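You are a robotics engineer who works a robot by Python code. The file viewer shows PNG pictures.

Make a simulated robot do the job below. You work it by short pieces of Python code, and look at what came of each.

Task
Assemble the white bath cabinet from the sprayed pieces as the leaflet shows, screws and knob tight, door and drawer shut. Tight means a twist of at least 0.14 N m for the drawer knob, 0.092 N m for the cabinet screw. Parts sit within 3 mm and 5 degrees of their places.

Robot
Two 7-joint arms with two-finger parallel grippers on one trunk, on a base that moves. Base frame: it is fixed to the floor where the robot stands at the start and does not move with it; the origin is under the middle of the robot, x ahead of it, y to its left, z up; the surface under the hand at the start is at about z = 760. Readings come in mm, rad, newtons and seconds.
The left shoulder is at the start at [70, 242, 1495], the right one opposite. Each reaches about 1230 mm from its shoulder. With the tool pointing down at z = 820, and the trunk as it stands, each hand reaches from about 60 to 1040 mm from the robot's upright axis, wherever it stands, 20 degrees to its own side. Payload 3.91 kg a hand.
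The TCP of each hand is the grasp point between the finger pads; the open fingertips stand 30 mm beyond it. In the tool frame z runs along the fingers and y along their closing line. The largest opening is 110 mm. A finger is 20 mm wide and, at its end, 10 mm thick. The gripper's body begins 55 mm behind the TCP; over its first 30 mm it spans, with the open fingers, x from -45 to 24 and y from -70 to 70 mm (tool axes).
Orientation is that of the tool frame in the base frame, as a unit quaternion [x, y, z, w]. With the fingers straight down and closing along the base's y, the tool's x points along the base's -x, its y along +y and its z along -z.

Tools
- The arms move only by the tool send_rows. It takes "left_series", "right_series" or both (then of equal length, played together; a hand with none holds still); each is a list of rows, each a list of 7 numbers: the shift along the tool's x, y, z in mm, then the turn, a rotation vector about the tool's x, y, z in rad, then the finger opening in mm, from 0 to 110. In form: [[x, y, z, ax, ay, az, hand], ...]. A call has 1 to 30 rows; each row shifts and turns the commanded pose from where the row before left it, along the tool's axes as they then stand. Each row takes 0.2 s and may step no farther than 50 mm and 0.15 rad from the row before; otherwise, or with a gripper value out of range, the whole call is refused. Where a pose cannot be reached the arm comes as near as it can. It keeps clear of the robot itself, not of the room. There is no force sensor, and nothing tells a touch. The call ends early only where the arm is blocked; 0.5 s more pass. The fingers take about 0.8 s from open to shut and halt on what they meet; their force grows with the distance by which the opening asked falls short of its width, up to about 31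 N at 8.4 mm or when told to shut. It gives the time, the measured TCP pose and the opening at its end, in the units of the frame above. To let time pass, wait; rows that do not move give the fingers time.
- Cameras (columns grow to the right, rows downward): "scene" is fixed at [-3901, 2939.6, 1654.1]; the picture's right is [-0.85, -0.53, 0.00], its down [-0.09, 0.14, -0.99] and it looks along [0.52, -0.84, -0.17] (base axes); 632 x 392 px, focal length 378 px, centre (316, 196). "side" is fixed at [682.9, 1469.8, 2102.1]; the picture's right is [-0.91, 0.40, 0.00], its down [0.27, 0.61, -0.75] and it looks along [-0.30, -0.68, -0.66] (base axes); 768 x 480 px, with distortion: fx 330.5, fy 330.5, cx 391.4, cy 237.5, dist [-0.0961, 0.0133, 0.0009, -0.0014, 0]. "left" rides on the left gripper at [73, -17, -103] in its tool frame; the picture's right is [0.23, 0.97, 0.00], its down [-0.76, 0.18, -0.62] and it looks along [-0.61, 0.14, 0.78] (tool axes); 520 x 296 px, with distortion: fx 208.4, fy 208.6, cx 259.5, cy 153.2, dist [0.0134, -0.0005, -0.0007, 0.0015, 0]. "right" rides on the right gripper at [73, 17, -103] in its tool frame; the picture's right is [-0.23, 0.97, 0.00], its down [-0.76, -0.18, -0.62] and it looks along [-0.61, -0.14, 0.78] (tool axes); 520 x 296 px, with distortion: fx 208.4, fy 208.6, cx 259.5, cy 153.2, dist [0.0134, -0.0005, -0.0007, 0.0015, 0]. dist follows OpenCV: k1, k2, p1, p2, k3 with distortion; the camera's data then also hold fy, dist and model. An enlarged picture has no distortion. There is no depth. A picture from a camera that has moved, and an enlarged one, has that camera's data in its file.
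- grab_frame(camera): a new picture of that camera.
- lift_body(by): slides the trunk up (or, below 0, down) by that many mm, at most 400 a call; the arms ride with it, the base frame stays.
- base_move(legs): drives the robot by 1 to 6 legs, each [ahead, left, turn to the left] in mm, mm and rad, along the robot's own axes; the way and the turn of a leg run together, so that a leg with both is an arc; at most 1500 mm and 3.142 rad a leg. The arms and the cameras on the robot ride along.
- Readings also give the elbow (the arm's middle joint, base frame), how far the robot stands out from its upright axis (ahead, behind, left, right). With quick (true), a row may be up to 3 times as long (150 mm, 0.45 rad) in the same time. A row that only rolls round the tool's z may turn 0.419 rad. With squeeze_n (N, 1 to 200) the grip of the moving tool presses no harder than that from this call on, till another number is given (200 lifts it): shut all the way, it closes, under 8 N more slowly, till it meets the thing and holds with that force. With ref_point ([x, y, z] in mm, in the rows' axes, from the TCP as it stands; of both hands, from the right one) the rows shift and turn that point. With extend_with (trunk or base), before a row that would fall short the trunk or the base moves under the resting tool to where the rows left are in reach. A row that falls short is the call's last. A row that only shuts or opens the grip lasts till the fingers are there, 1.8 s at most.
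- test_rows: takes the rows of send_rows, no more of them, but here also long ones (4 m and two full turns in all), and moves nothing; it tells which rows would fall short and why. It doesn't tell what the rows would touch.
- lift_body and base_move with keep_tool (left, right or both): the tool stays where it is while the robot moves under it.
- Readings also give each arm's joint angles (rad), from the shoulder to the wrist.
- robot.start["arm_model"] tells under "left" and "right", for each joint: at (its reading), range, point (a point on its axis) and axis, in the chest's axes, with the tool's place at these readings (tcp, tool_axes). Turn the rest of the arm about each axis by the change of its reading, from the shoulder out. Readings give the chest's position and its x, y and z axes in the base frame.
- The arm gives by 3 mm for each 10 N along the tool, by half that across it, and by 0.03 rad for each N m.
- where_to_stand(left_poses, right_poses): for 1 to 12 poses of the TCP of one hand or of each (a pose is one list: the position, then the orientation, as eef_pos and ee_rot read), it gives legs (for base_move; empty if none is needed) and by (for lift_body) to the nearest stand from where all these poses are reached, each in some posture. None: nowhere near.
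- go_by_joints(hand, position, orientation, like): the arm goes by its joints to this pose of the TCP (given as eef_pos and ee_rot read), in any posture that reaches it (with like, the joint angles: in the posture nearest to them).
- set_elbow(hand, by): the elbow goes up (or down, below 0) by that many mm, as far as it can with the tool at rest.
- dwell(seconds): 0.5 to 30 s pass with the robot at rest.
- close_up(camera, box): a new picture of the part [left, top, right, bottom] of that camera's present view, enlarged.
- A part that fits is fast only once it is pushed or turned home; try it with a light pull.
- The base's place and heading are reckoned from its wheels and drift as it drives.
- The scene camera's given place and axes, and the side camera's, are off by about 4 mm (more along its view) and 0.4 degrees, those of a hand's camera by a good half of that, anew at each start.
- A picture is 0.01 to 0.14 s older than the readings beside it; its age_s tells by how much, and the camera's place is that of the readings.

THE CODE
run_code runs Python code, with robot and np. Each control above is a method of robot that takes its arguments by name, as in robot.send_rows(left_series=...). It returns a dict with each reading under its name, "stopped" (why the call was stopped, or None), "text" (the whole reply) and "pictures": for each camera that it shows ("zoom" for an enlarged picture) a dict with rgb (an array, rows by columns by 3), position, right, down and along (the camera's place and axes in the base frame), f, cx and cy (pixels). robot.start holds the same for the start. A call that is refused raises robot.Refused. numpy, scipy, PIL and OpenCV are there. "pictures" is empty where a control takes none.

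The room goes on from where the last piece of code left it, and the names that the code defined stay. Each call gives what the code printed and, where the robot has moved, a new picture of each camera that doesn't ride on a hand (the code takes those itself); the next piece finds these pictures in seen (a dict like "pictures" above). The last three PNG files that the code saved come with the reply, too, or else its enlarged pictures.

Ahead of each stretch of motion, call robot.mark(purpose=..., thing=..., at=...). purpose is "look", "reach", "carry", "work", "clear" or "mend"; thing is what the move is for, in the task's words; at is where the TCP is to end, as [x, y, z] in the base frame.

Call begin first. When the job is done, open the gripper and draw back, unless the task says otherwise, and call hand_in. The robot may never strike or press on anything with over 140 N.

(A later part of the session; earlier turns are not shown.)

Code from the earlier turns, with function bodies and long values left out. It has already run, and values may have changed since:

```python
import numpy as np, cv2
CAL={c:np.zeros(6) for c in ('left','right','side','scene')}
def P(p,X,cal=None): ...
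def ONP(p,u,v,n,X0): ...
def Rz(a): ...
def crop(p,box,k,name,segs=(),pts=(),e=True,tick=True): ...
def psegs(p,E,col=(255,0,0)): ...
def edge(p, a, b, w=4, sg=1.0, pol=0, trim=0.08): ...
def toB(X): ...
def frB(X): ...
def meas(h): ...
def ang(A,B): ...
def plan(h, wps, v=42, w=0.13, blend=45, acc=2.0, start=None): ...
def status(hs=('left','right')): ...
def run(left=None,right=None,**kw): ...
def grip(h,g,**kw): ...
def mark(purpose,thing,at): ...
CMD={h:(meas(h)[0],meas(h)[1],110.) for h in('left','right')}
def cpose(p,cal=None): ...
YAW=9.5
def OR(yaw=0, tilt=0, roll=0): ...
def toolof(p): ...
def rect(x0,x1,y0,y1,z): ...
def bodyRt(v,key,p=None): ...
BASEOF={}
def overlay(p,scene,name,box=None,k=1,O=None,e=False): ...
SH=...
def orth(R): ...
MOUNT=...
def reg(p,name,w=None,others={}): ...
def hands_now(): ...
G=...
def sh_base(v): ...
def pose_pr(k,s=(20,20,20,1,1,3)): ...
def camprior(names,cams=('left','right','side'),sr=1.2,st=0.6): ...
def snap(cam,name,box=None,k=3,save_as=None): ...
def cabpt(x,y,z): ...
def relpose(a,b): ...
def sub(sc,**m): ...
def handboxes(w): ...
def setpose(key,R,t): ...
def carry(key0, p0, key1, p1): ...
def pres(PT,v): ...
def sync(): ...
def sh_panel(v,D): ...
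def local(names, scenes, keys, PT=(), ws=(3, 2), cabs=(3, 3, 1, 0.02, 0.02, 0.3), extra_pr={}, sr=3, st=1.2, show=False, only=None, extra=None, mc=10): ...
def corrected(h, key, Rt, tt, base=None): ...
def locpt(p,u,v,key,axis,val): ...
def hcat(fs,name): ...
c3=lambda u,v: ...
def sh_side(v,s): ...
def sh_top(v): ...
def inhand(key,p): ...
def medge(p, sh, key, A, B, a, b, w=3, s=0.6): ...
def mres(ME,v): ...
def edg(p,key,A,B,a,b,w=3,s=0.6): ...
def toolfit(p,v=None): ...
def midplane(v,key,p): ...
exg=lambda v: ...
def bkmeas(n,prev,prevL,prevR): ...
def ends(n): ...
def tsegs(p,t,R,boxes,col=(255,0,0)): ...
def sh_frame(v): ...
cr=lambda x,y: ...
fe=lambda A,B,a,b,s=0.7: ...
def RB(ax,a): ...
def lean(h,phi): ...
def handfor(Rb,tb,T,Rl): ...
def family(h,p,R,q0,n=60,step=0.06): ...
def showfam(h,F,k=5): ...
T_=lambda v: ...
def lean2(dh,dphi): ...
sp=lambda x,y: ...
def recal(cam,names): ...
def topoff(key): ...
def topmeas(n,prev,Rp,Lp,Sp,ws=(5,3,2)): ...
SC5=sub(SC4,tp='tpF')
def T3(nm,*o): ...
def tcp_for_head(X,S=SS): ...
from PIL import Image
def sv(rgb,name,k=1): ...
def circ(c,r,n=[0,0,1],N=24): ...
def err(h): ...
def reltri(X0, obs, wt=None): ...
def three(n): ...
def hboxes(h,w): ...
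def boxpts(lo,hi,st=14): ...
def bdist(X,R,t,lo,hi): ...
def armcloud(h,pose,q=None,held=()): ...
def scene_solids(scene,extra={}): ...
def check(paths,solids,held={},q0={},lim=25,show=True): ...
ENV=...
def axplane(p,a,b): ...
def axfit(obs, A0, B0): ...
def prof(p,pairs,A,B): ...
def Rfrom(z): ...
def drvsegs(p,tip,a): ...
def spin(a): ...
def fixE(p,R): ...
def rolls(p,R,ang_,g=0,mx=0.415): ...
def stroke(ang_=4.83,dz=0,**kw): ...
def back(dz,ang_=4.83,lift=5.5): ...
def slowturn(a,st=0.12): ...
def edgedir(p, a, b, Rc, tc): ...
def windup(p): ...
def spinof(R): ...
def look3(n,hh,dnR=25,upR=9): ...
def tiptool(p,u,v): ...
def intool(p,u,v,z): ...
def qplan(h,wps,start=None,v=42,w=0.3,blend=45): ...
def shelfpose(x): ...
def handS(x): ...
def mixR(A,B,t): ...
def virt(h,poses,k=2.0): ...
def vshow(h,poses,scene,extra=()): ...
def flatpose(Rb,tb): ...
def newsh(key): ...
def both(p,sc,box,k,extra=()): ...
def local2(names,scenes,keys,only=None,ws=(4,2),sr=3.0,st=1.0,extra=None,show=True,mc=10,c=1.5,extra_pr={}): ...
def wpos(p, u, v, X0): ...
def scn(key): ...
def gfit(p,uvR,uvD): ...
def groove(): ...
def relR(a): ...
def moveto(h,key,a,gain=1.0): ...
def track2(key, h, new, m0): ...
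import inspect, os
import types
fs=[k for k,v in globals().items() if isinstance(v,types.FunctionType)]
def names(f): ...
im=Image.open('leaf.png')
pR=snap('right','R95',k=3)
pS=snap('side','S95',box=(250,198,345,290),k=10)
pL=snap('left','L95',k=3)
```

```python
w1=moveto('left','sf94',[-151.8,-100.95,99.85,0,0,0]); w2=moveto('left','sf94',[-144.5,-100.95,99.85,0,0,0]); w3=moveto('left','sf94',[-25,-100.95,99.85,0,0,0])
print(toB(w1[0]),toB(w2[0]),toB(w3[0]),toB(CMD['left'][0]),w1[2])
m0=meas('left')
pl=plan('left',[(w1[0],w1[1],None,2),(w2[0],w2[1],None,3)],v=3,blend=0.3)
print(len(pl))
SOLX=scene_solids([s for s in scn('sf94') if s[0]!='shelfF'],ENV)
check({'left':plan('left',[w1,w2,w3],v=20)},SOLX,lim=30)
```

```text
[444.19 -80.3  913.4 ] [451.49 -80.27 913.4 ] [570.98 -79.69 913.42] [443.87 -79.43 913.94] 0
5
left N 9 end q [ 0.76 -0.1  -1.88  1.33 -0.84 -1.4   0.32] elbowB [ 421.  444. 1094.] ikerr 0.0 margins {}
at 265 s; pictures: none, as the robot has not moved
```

```python
mark('carry','shelf',w2[0])
run(left=pl)
track2('sf94','left','sf96',m0)
print(np.round(G['sf96'],2))
pR=snap('right','R96',k=3)
pRh=snap('right','R96h',box=(190,0,400,110),k=7)
pS=snap('side','S96',box=(250,198,345,290),k=10)
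sc=scn('sf96')
u=local2(['R96','S96'],[sc,sc],{'sf96':[2,2,2,0.5,0.5,0.5]})
a=crop(pRh,[110,340,330,560],3,None);b=crop(pRh,[750,390,970,560+50],3,None)
Image.fromarray(np.hstack([a,b])).save('a.png')
overlay(pRh,sc,'b.png',e=True)
```

```text
t 266.6 rows 5
left pos [458.6  -4.6 912.2] B [451.55 -80.23 912.2 ] err [ 0.06  0.05 -1.2 ] rot err mrad [ 0.8 -1.  -2.4] w 14.9 q [0.66, -0.117, -1.951, 1.435, -0.915, -1.555, 0.251] elbow [302.9, 500.6, 1066.2]
[-143.93 -101.49   99.48    0.16   -0.14    0.09]
sf96 [-144.15, -101.5, 99.35, 0.02, -0.2, 0.12] +- [0.25, 0.34, 0.22, 0.08, 0.11, 0.16]
dp_R96 [1.99, 1.13, -0.86, -1.04, -0.35, 0.41] +- [0.38, 0.84, 0.31, 0.21, 0.11, 0.26]
dp_S96 [0.03, -0.19, -0.35, 0.28, -0.28, -0.14] +- [0.26, 0.31, 0.26, 0.41, 0.45, 0.49]
rms 0.88 max 2.03
at 267 s; pictures: scene, side, a.png, b.png
```

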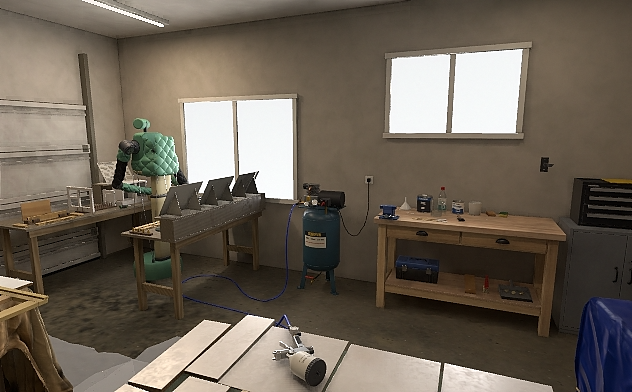

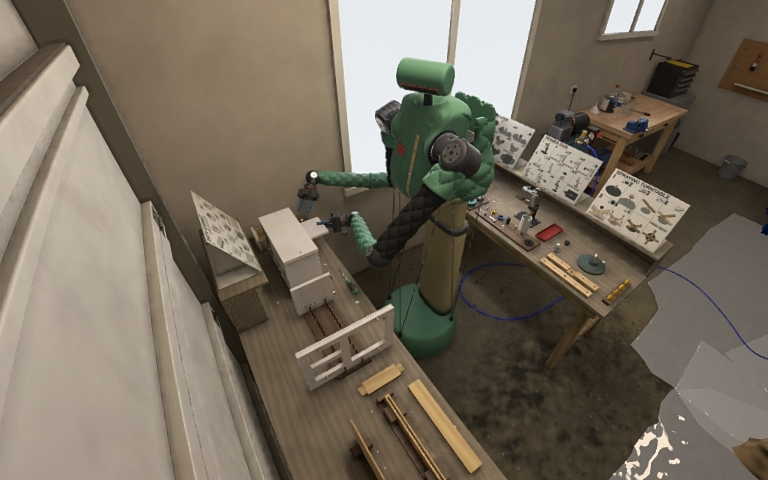

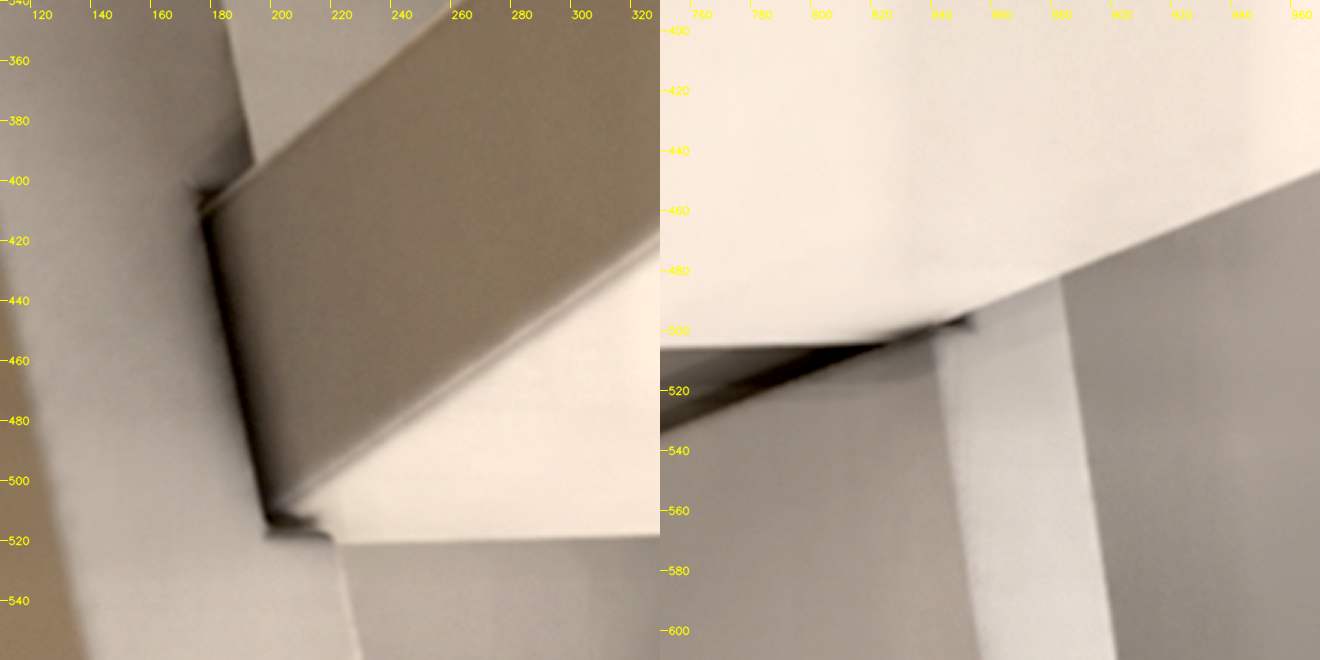

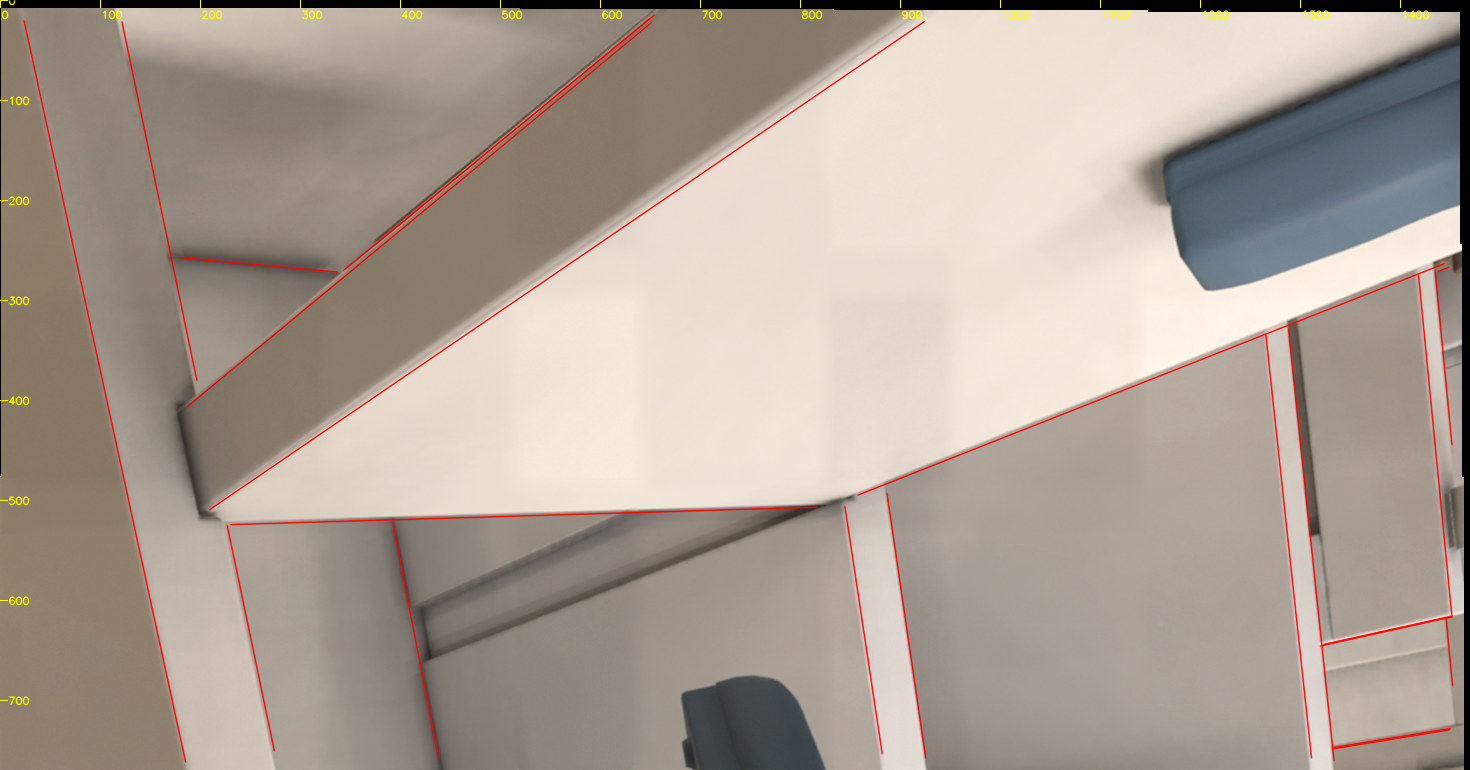

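```python
m0=meas('left')
w3b=(w3[0]+[0,0,0.3],w3[1],None)
mark('carry','shelf',w3b[0])
run(left=plan('left',[w3b],v=14,acc=2.5))
track2('sf96','left','sf97',m0)
print(np.round(G['sf97'],2))
pR=snap('right','R97',k=3)
pS=snap('side','S97',box=(250,198,345,290),k=10)
sc=scn('sf97')
u=local2(['R97','S97'],[sc,sc],{'sf97':[2,2,2,0.5,0.5,0.5]})
overlay(pR,sc,'a.png',e=True);overlay(pS,sc,'b.png',e=True)
```

```text
t 269.2 rows 12
left pos [575.   17.3 912.4] B [569.97 -77.84 912.4 ] err [-1.31  1.66 -1.32] rot err mrad [ 0.8 -1.  -2.4] w 14.6 q [0.75, -0.11, -1.887, 1.318, -0.852, -1.403, 0.328] elbow [339.4, 508.8, 1096.7]
[-25.72 -99.68  99.53   0.02  -0.2    0.12]
sf97 [-24.61, -99.22, 98.34, 0.23, -0.58, 0.16] +- [1.44, 1.05, 0.59, 0.22, 0.19, 0.45]
dp_R97 [1.8, 0.2, -0.7, -1.19, -0.28, 0.38] +- [0.44, 0.94, 0.47, 0.22, 0.14, 0.29]
dp_S97 [0.01, -0.25, -0.3, 0.18, -0.19, -0.09] +- [0.26, 0.31, 0.26, 0.41, 0.45, 0.49]
rms 0.89 max 2.2
at 269 s; pictures: scene, side, a.png, b.png
```

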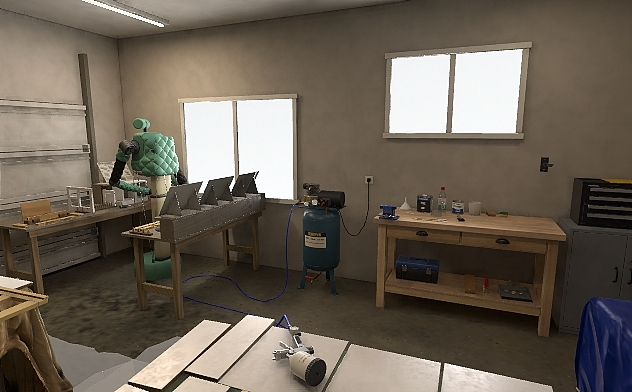

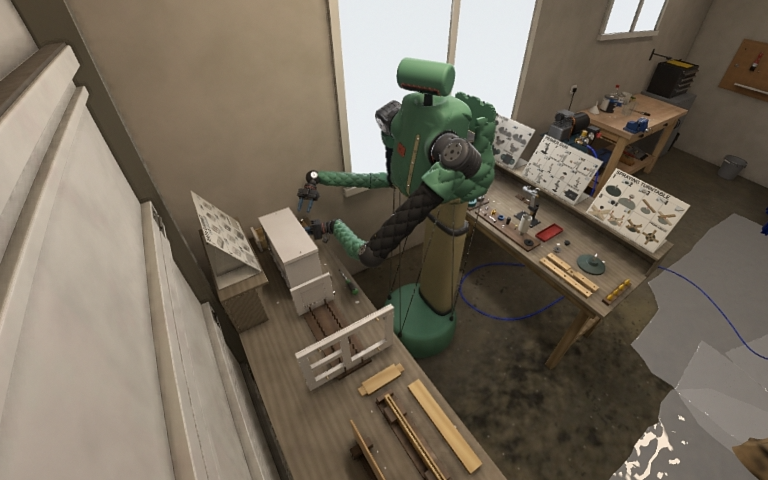

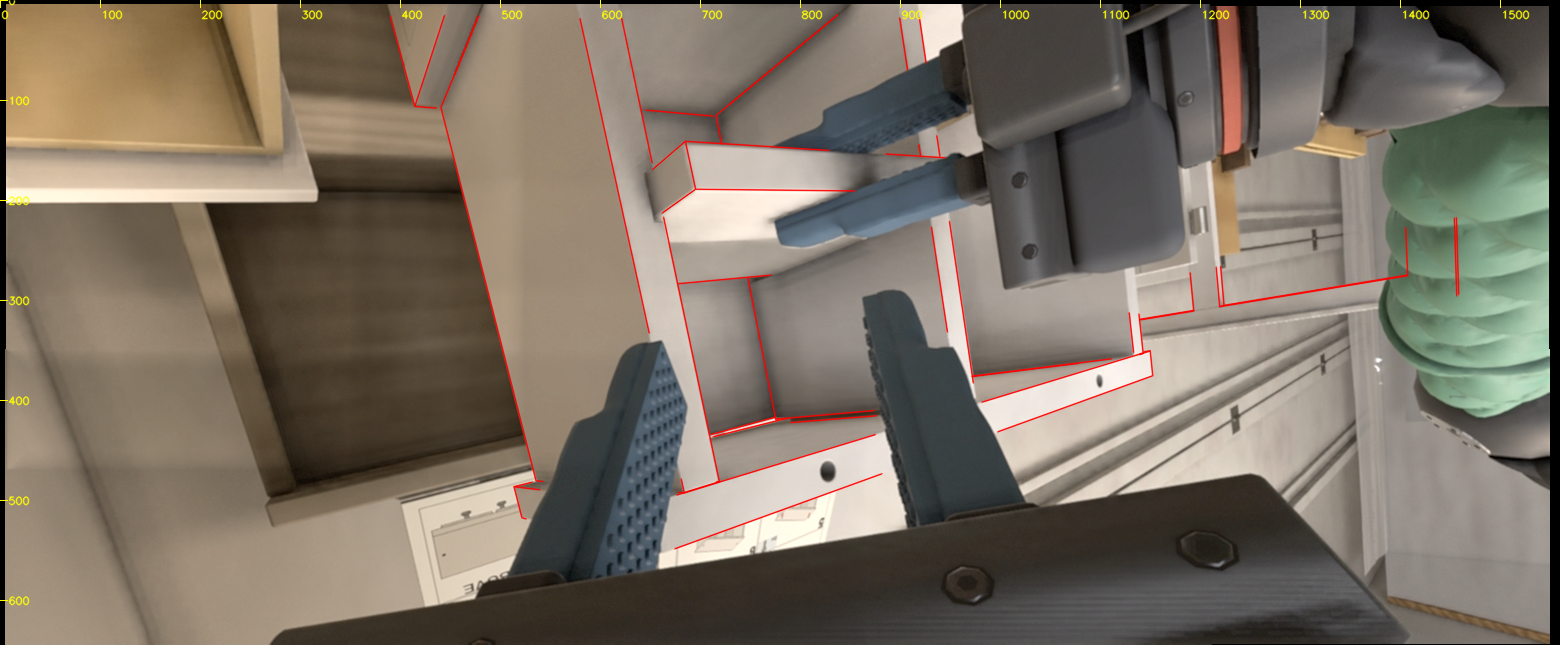

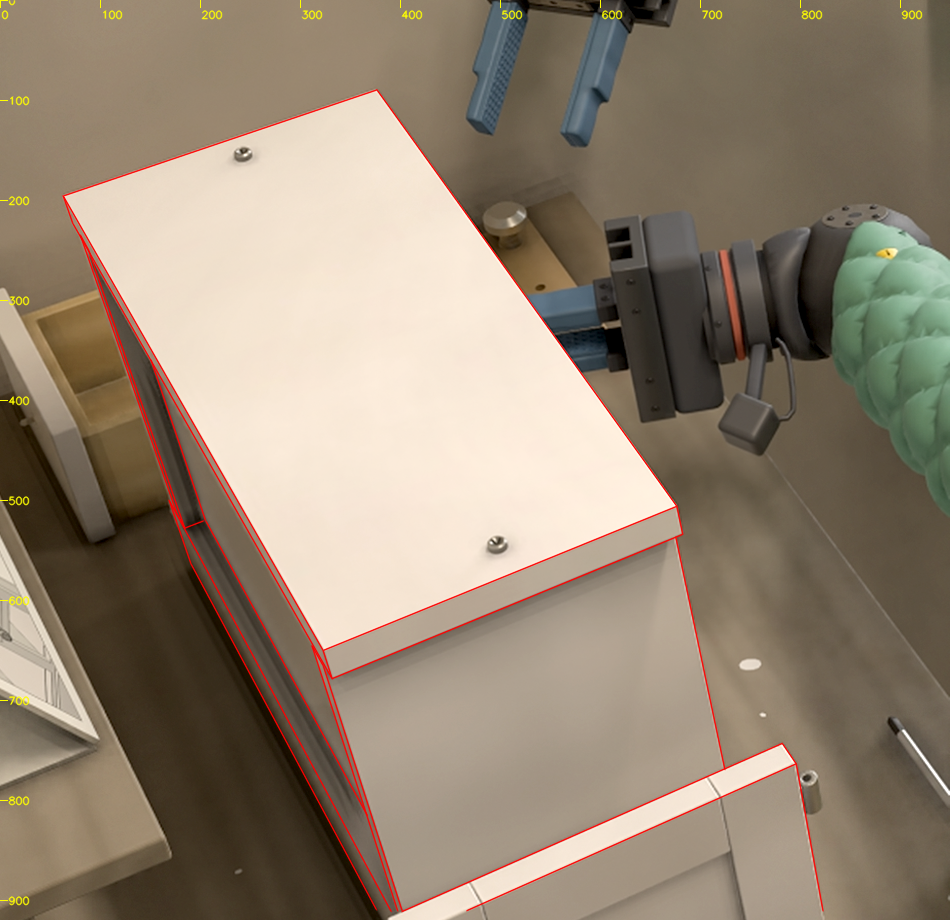

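```python
p,R,g=CMD['left']
RBt=lambda R:(Rz(-YAW)@R).round(2)
print(RBt(R))
Rg=Rz(G['cab'][5])@OR(0,75,180);print(RBt(Rg))
print('angle',np.degrees(ang(R,Rg)))
pg=cabpt(45,180,36)
ph=pg-Rg[:,2]*92
print(toB(pg),toB(ph))
p1=p-R[:,2]*0+frB([-48,0,0])
wps=[(p+frB([-2,0,0]),R,34,6),(p1,R,34,25),(frB([512,110,895]),mixR(R,Rg,0.65),34),(ph,Rg,34)]
pl=plan('left',wps,v=42,w=0.14,blend=[1,20,50,0])
SOLX=scene_solids(scn('sf97'),{**ENV,'driver':([462,150,760],[494,366,790])})
q=check({'left':pl},SOLX,lim=30)
pl2=plan('left',[(pg,Rg,34)],start=pl[-1],v=20)
q2=check({'left':pl2},SOLX,lim=30,q0=q)
print([round(x[2]) for x in pl])
a=vshow('left',{'left':pl[-1],'right':CMD['right']},scn('sf97'))
b=vshow('left',{'left':pl2[-1],'right':CMD['right']},scn('sf97'))
Image.fromarray(np.vstack([a,b])).save('a.png')
```

```text
[[ 0.3  -0.    0.95]
 [ 0.95  0.   -0.3 ]
 [ 0.    1.    0.  ]]
[[ 0.26  0.    0.97]
 [ 0.   -1.    0.  ]
 [ 0.97  0.   -0.26]]
angle 90.08015288385818
[635.79 204.63 848.01] [546.93 204.2  871.83]
left N 15 end q [ 0.99  0.2  -2.18  1.76 -0.38 -1.77 -0.99] elbowB [ 499.  611. 1178.] ikerr 0.1 margins {}
   near ('left', 'hand', 'sf97') (6.0, 1)
   near ('left', 'hand', 'lsX') (13.4, 13)
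left N 7 end q [ 1.02  0.19 -2.16  1.59 -0.34 -1.6  -0.96] elbowB [ 508.  605. 1191.] ikerr 0.0 margins {}
   near ('left', 'hand', 'lsX') (1.3, 6)
   near ('left', 'hand', 'cab') (17.3, 6)
[34, 34, 34, 34, 34, 34, 34, 34, 34, 34, 34, 34, 34, 34, 34]
at 269 s; pictures: a.png
```

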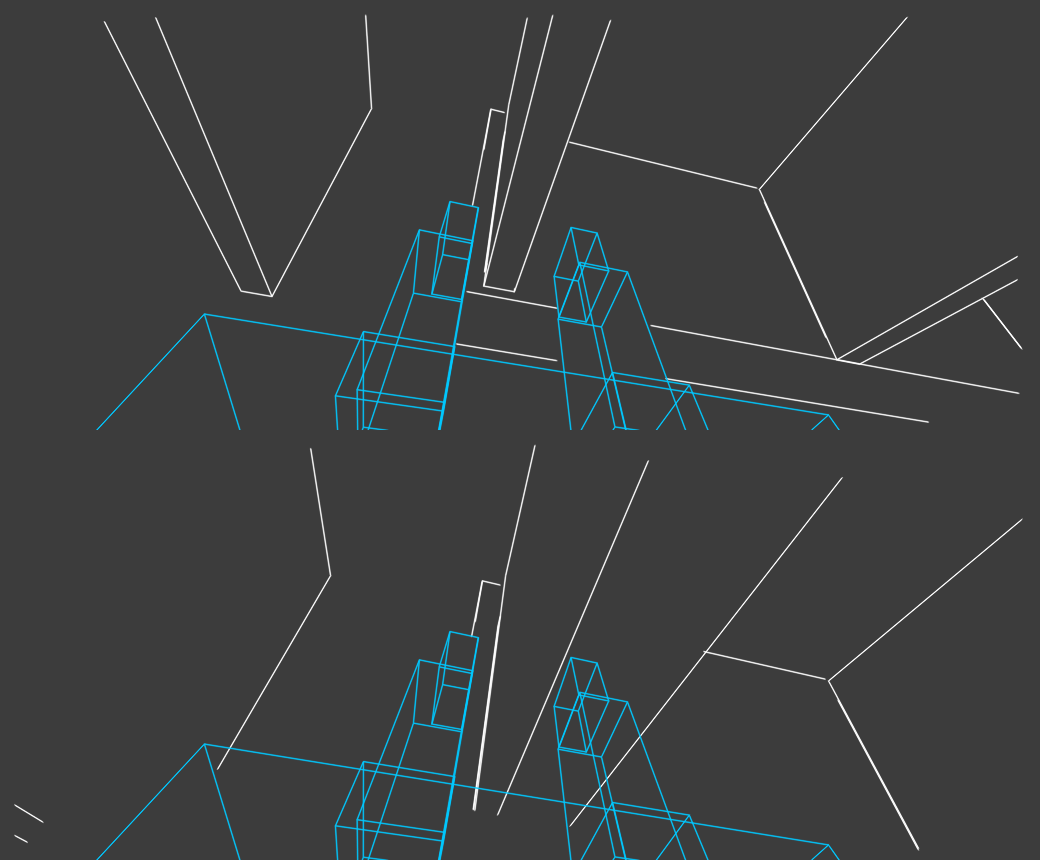

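```python
pg=cabpt(33,180,36)
ph=pg-Rg[:,2]*82
wps=[(p1,R,34,25),(frB([512,110,895]),mixR(R,Rg,0.65),34),(ph,Rg,34)]
mark('clear','shelf',p1)
grip('left',34)
pl=plan('left',wps,v=42,w=0.14,blend=[20,50,0])
mark('mend','left side (lifted out of its mortise)',ph)
run(left=pl)
pL=snap('left','L98',k=3)
pR=snap('right','R98',k=3)
pS=snap('side','S98',box=(250,198,345,290),k=10)
sc=scn('sf97')
overlay(pL,sc,'a.png',e=True);overlay(pR,sc,'b.png',e=True)
pLh=snap('left','L98h',box=(215,95,305,175),k=12)
crop(pLh,[0,0,1080,960],1,'c.png')
```

```text
t 270.0 rows 1
left pos [576.4  16.1 912.2] B [571.15 -79.25 912.2 ] err [ 0.09  0.46 -1.52] rot err mrad [ 0.8 -1.  -2.4] w 33.8 q [0.75, -0.11, -1.887, 1.316, -0.85, -1.403, 0.326] elbow [339.4, 508.8, 1096.7]
t 273.4 rows 15
left pos [504.1 292.6 869.3] B [545.48 205.39 869.3 ] err [0.68 1.33 0.06] rot err mrad [ 0.8  1.6 -0.8] w 33.8 q [0.902, 0.236, -2.094, 1.74, -0.475, -1.744, -1.075] elbow [360.0, 704.2, 1150.0]
at 273 s; pictures: scene, side, a.png, b.png, c.png
```

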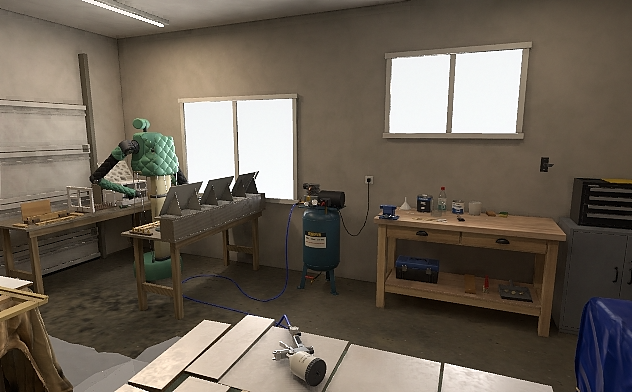

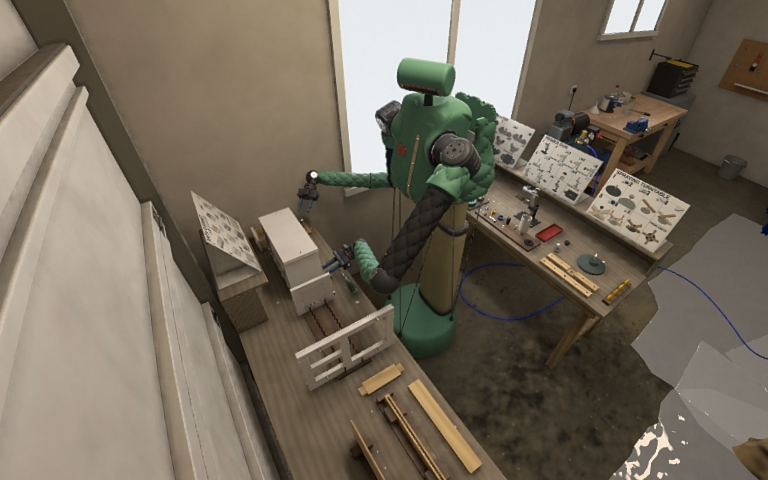

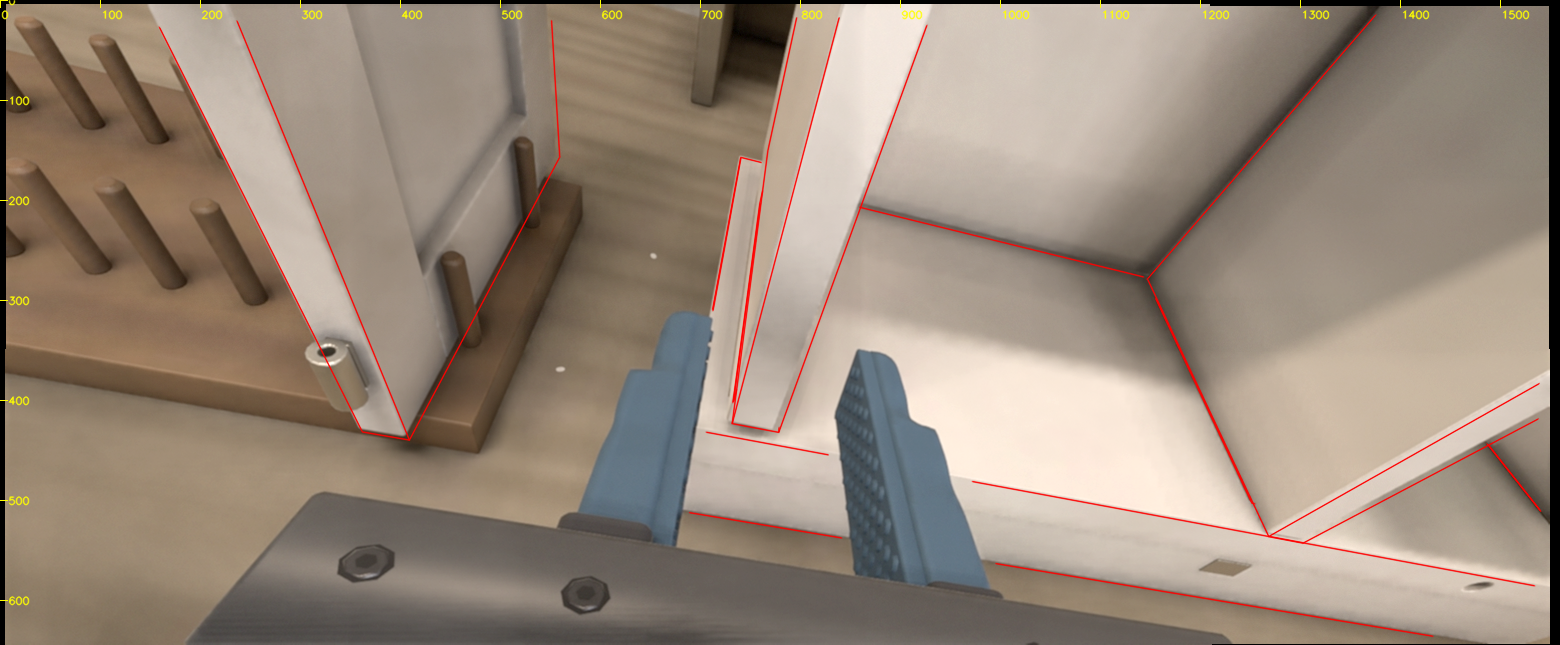

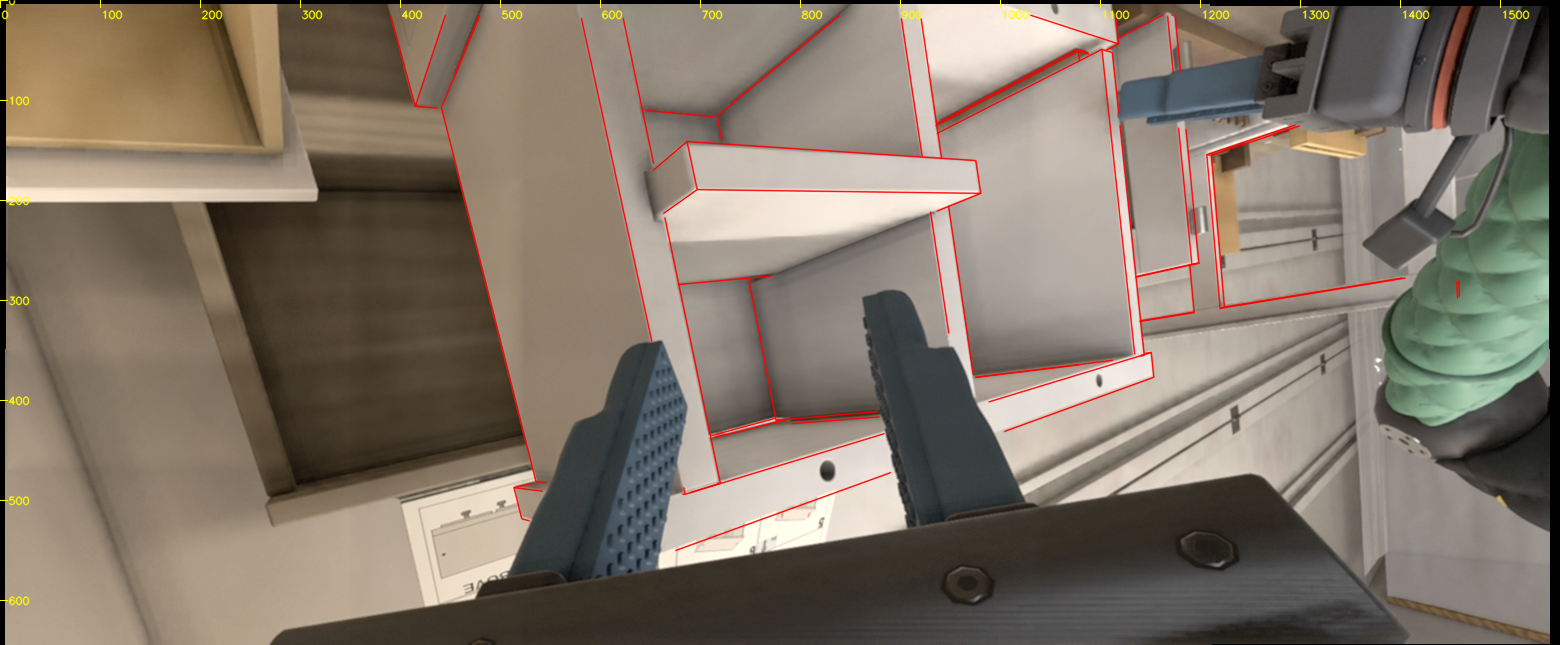

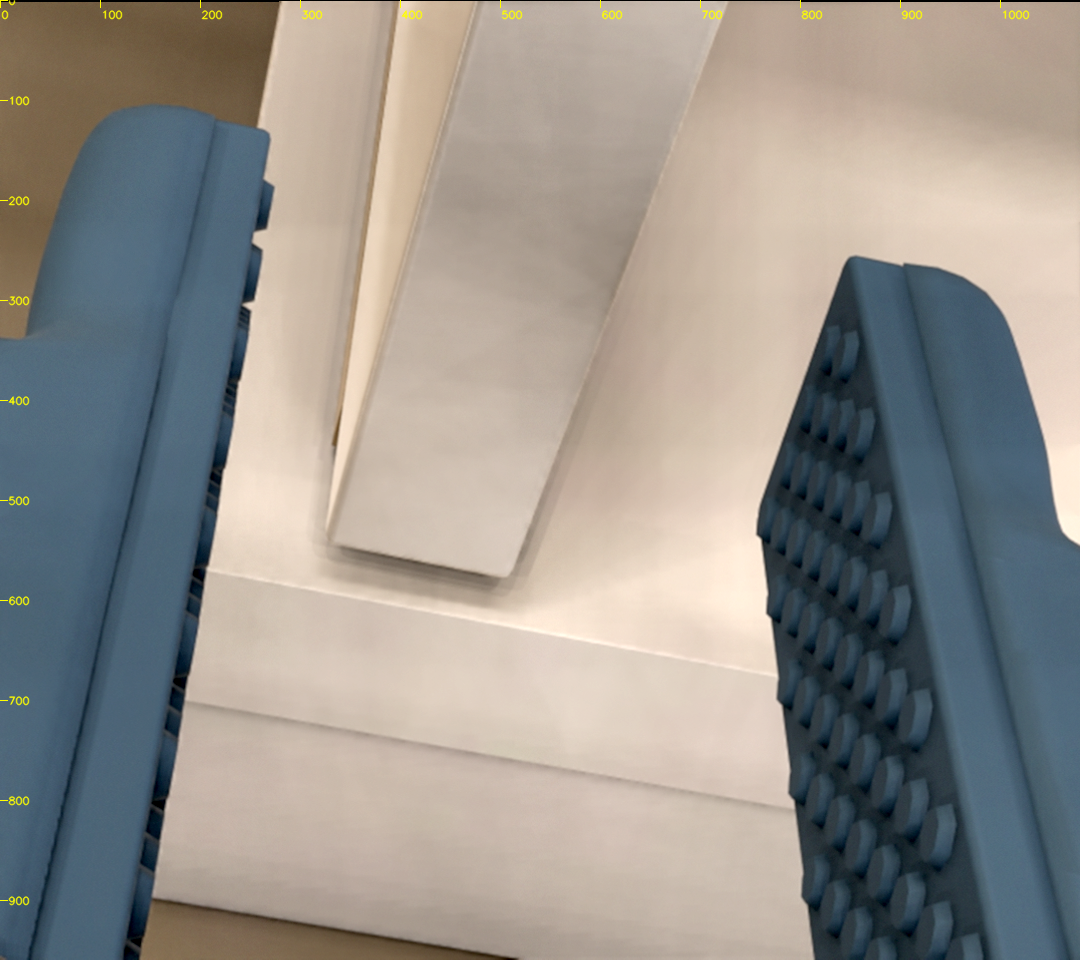

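```python
pLw=snap('left','L98w',box=(235,40,275,150),k=12)
pRw=snap('right','R98w',box=(305,0,385,55),k=14)
pLd=snap('left','L98d',box=(0,0,200,160),k=6)
u=local2(['L98','R98','S98','R98w'],[sc]*4,{'lsX':[1,1.5,1,0.4,0.2,0.3],'tpX':[1,1.5,1,0.4,0.2,0.3],'dvX':[.3,.3,.1,0.4,0.1,0.2],'rsX':[.3,.3,.1,0.4,0.1,0.2],'sf97':[2,2,2,0.5,0.5,0.5]})
R0,t0=bodyRt(G,'cab')
E=np.array(rect(G['m0'],G['m1'],180-8.3,180+8.3,0),float)@R0.T+t0
H,W=pLw['rgb'].shape[:2]
Image.fromarray(both(pLw,sc,[0,0,W,H],1,extra=E)).save('a.png')
H,W=pRw['rgb'].shape[:2]
a=crop(pRw,[0,0,W,H],1,None);b=crop(pRw,[0,0,W,H],1,None,psegs(pRw,E,(0,255,0)))
Image.fromarray(a).save('b.png')
crop(pLd,[0,0,1200,960],1,'c.png')
```

```text
lsX [-0.9, 180.38, 6.84, 0.67, 0.25, 0.35] +- [0.1, 0.19, 0.1, 0.09, 0.05, 0.08]
tpX [-0.01, -2.79, 203.32, 1.06, -0.0, 0.16] +- [0.18, 0.3, 0.17, 0.04, 0.08, 0.04]
dvX [0.1, -20.03, -0.07, 0.62, 0.09, -0.5] +- [0.13, 0.18, 0.09, 0.11, 0.06, 0.09]
rsX [0.01, -179.77, -0.0, 0.77, 0.16, -0.1] +- [0.19, 0.19, 0.09, 0.09, 0.07, 0.09]
sf97 [-23.73, -98.96, 98.6, 0.42, -0.25, 0.54] +- [0.91, 0.84, 0.39, 0.14, 0.15, 0.29]
dp_L98 [-1.55, 0.02, -0.2, -0.72, -1.04, -0.31] +- [0.72, 1.23, 0.7, 0.19, 0.29, 0.3]
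dp_R98 [1.76, 1.52, 0.07, -0.52, -0.55, 0.82] +- [0.42, 0.89, 0.49, 0.31, 0.17, 0.31]
dp_S98 [-0.02, -0.15, -0.05, 0.04, -0.12, 0.02] +- [0.27, 0.32, 0.3, 0.43, 0.46, 0.5]
dp_R98w [-0.21, 4.02, 1.49, 0.73, -0.67, 1.26] +- [0.77, 0.77, 0.99, 0.65, 0.64, 0.45]
rms 0.92 max 2.8
at 273 s; pictures: a.png, b.png, c.png
```

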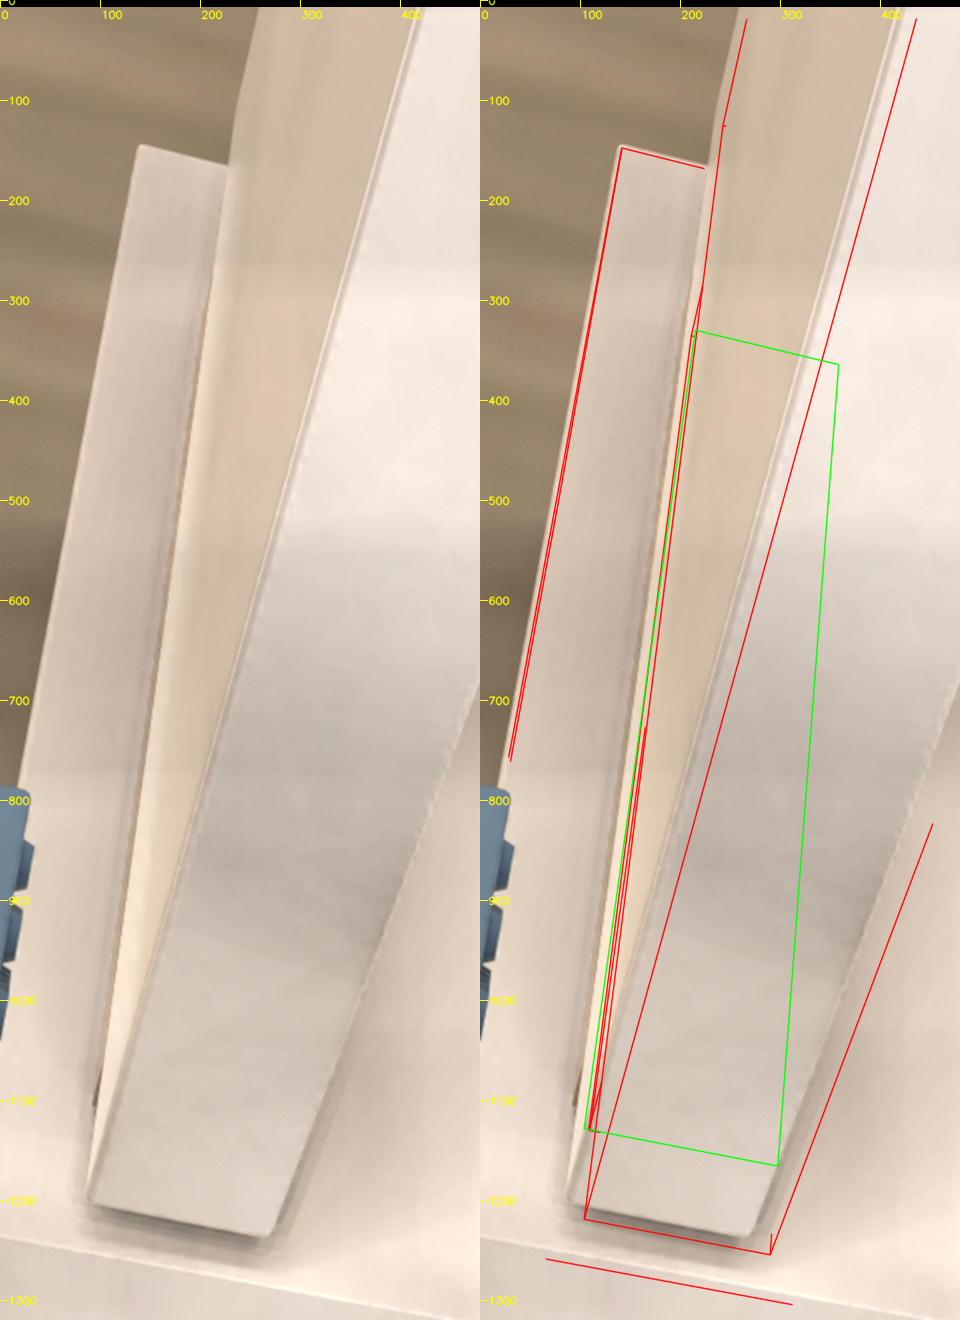

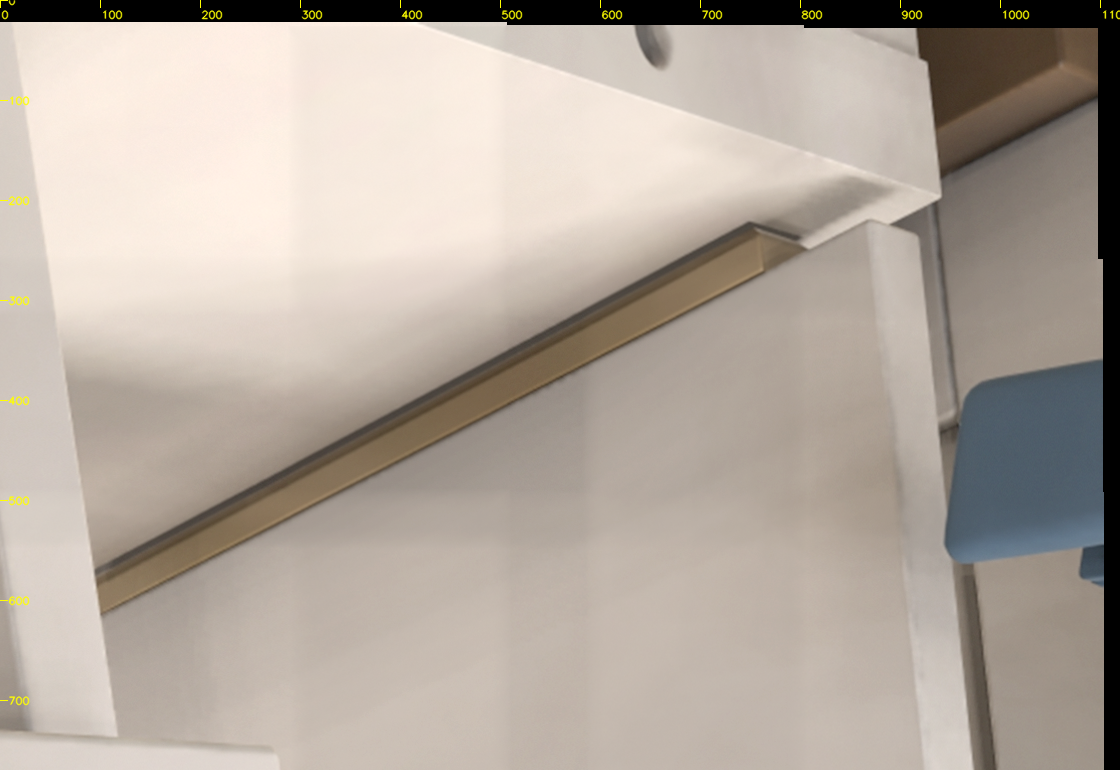

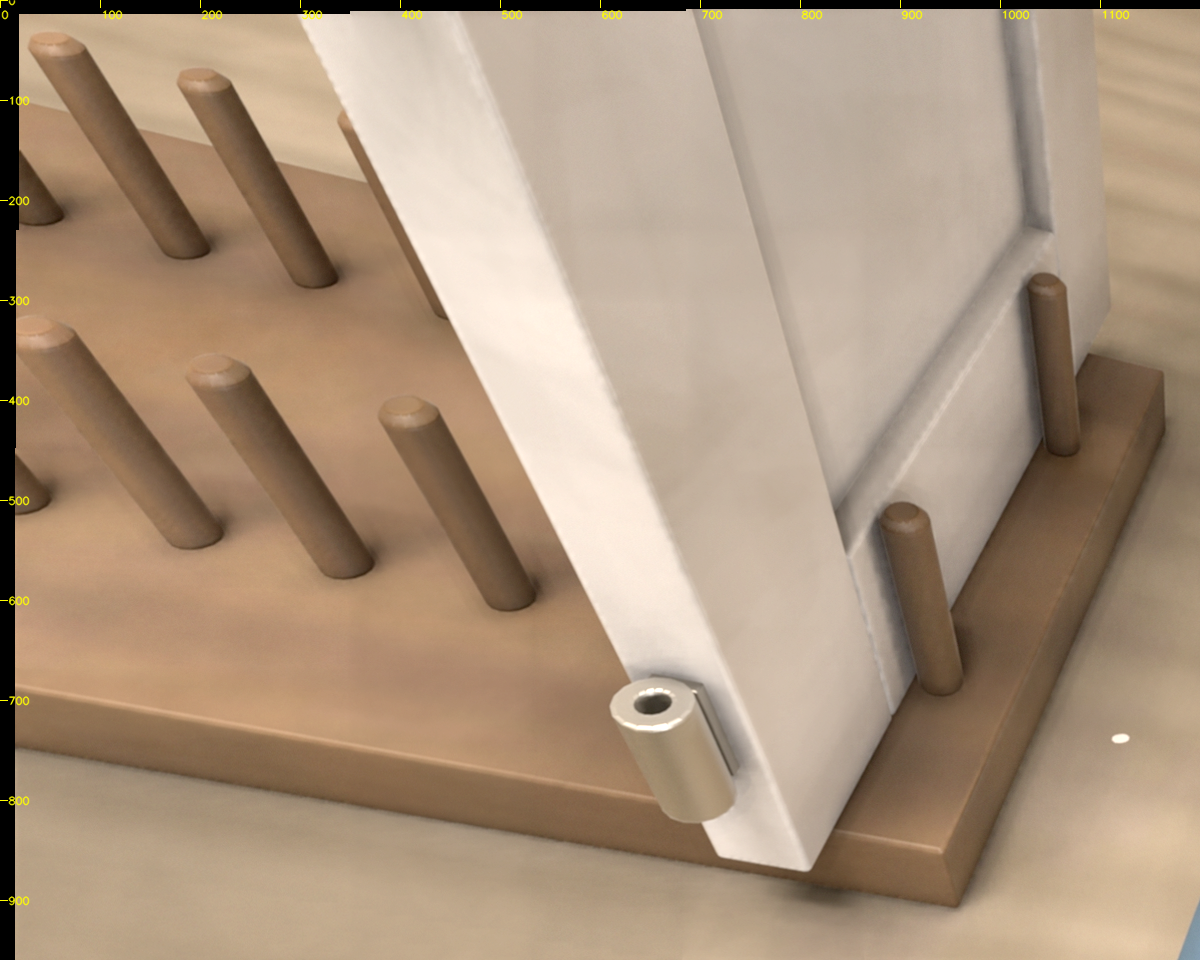

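```python
def medges(p,A,B,w=6,pol=0,rng=(0.05,0.95)):
    A=np.array(A,float);B=np.array(B,float)
    a=P(p,A+(B-A)*rng[0]);b=P(p,A+(B-A)*rng[1]);return edge(p,a,b,w,pol=pol)
p=pLw
R0,t0=bodyRt(G,'cab')
def tocab(X): return (np.asarray(X)-t0)@R0
def oncab(p,u,v,ax,val):
    n=R0[:,ax];return tocab(ONP(p,u,v,n,t0+n*val))
for nm,(a,b),ax,val in [('base outer top edge',((137,150),(20,780)),2,0),('side outer front edge',((395,60),(100,1180)),0,-0.5),('side outer bottom edge',((225,190),(95,1130)),2,7.2),('side inner front edge',((478,690),(275,1225)),0,-0.5),('side front bottom',((100,1205),(260,1236)),2,7.2),('base front top',((5,1237),(400,1312)),2,0)]:
    a2,b2,r=edge(p,a,b,6);print(nm,a2.round(1),b2.round(1),round(r,2),oncab(p,*a2,ax,val).round(2),oncab(p,*b2,ax,val).round(2))
t,R=toolof(p);print('tool in cab',tocab(t),(R0.T@R).round(4))
print('tool at grasp',tocab(t+R[:,2]*82),'fingertip',tocab(t+R[:,2]*112))
print(tocab(CMD['left'][0]),tocab(meas('left')[0]), CAL['left'])
```

```text
base outer top edge [126.7 200.2] [ 27.7 729. ] 0.09 [157.31 200.59  -0.  ] [ 61.82 200.56  -0.  ]
side outer front edge [375.4 150.6] [ 119.3 1088.4] 0.4 [ -0.5  187.96  93.44] [ -0.5  189.05  21.41]
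side outer bottom edge [213.7 265.1] [ 104.4 1054.5] 0.13 [135.6  189.91   7.2 ] [ 15.9  189.57   7.2 ]
side inner front edge [458.  731.4] [ 291.1 1181.5] 0.35 [ -0.5  174.04  59.33] [ -0.5  174.68  14.88]
side front bottom [ 112.8 1207.4] [ 246.2 1234. ] 0.09 [  0.13 187.25   7.2 ] [ -0.02 176.6    7.2 ]
base front top [  36.5 1243.6] [ 367.8 1305.2] 0.11 [  0.96 192.35   0.  ] [  0.96 165.     0.  ]
tool in cab [-43.26 181.51  55.97] [[ 0.26  0.    0.97]
 [-0.   -1.    0.  ]
 [ 0.97 -0.   -0.26]]
tool at grasp [ 35.94 181.57  34.73] fingertip [ 64.92 181.59  26.95]
[-46.2  180.01  57.24] [-45.3 181.2  57.3] [ 1.68  1.5   0.66  0.08 -1.64 -3.44]
at 273 s; pictures: none, as the robot has not moved
```

```python
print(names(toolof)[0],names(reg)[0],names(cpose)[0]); print(MOUNT['left'][0],G['drift'])
p=pLh
t,R=toolof(p);print(tocab(t),p.get('dp'))
for nm,(a,b) in [('Lfinger inner top',((268,140),(150,880))),('Rfinger inner top',((851,265),(985,940)))]:
    a2,b2,r=edge(p,a,b,5)
    for xx in (9,10,11):
        X=[ONP(p,*q,R[:,0],t+R[:,0]*xx) for q in (a2,b2)]
        print(nm,xx,round(r,2),[((x-t)@R).round(2) for x in X],[tocab(x).round(2) for x in X])
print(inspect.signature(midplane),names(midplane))
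```

```text
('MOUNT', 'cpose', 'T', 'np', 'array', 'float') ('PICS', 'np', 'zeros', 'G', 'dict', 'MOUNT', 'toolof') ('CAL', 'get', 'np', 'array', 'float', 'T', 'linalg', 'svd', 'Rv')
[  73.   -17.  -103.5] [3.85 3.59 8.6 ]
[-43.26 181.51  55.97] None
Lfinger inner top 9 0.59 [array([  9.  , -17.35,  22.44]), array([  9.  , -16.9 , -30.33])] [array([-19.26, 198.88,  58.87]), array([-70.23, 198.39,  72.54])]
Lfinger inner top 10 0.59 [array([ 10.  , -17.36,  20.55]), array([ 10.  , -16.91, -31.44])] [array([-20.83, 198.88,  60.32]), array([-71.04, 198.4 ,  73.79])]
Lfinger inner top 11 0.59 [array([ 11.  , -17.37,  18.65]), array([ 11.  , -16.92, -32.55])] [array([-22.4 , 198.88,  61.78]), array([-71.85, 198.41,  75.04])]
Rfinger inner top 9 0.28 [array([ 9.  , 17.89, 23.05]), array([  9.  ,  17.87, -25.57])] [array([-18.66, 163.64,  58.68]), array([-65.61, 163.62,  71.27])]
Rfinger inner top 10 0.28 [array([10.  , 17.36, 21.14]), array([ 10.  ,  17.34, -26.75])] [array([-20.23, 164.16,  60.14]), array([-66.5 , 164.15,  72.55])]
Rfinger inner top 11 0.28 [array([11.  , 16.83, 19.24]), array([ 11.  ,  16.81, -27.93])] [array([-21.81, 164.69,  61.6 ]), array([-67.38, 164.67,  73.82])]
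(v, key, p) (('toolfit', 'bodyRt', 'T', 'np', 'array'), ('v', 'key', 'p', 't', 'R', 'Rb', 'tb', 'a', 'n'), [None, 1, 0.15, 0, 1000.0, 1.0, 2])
at 273 s; pictures: none, as the robot has not moved
```

```python
p,R,g=CMD['left']
pg=p+R[:,2]*80+R0[:,1]*(-0.3)
mark('mend','left side (lifted out of its mortise)',pg)
run(left=plan('left',[(pg,R,24)],v=20))
pL=snap('left','L99',k=3)
pLh=snap('left','L99h',box=(205,60,305,180),k=8)
p=pLh;t,R=toolof(p);print('tool',tocab(t),tocab(meas('left')[0]),tocab(CMD['left'][0]))
overlay(pL,sc,'a.png',e=True)
crop(pLh,[0,0,800,960],1,'b.png')
```

```text
t 275.1 rows 7
left pos [580.6 304.1 848. ] B [622.83 204.1  848.  ] err [ 0.98 -0.   -0.53] rot err mrad [2.4 1.7 0.4] w 24.8 q [0.929, 0.223, -2.061, 1.602, -0.436, -1.602, -1.047] elbow [372.4, 699.9, 1158.3]
tool [ 33.31 178.09  36.43] [ 32.04 179.53  35.99] [ 31.07 179.7   36.52]
at 275 s; pictures: scene, side, a.png, b.png
```

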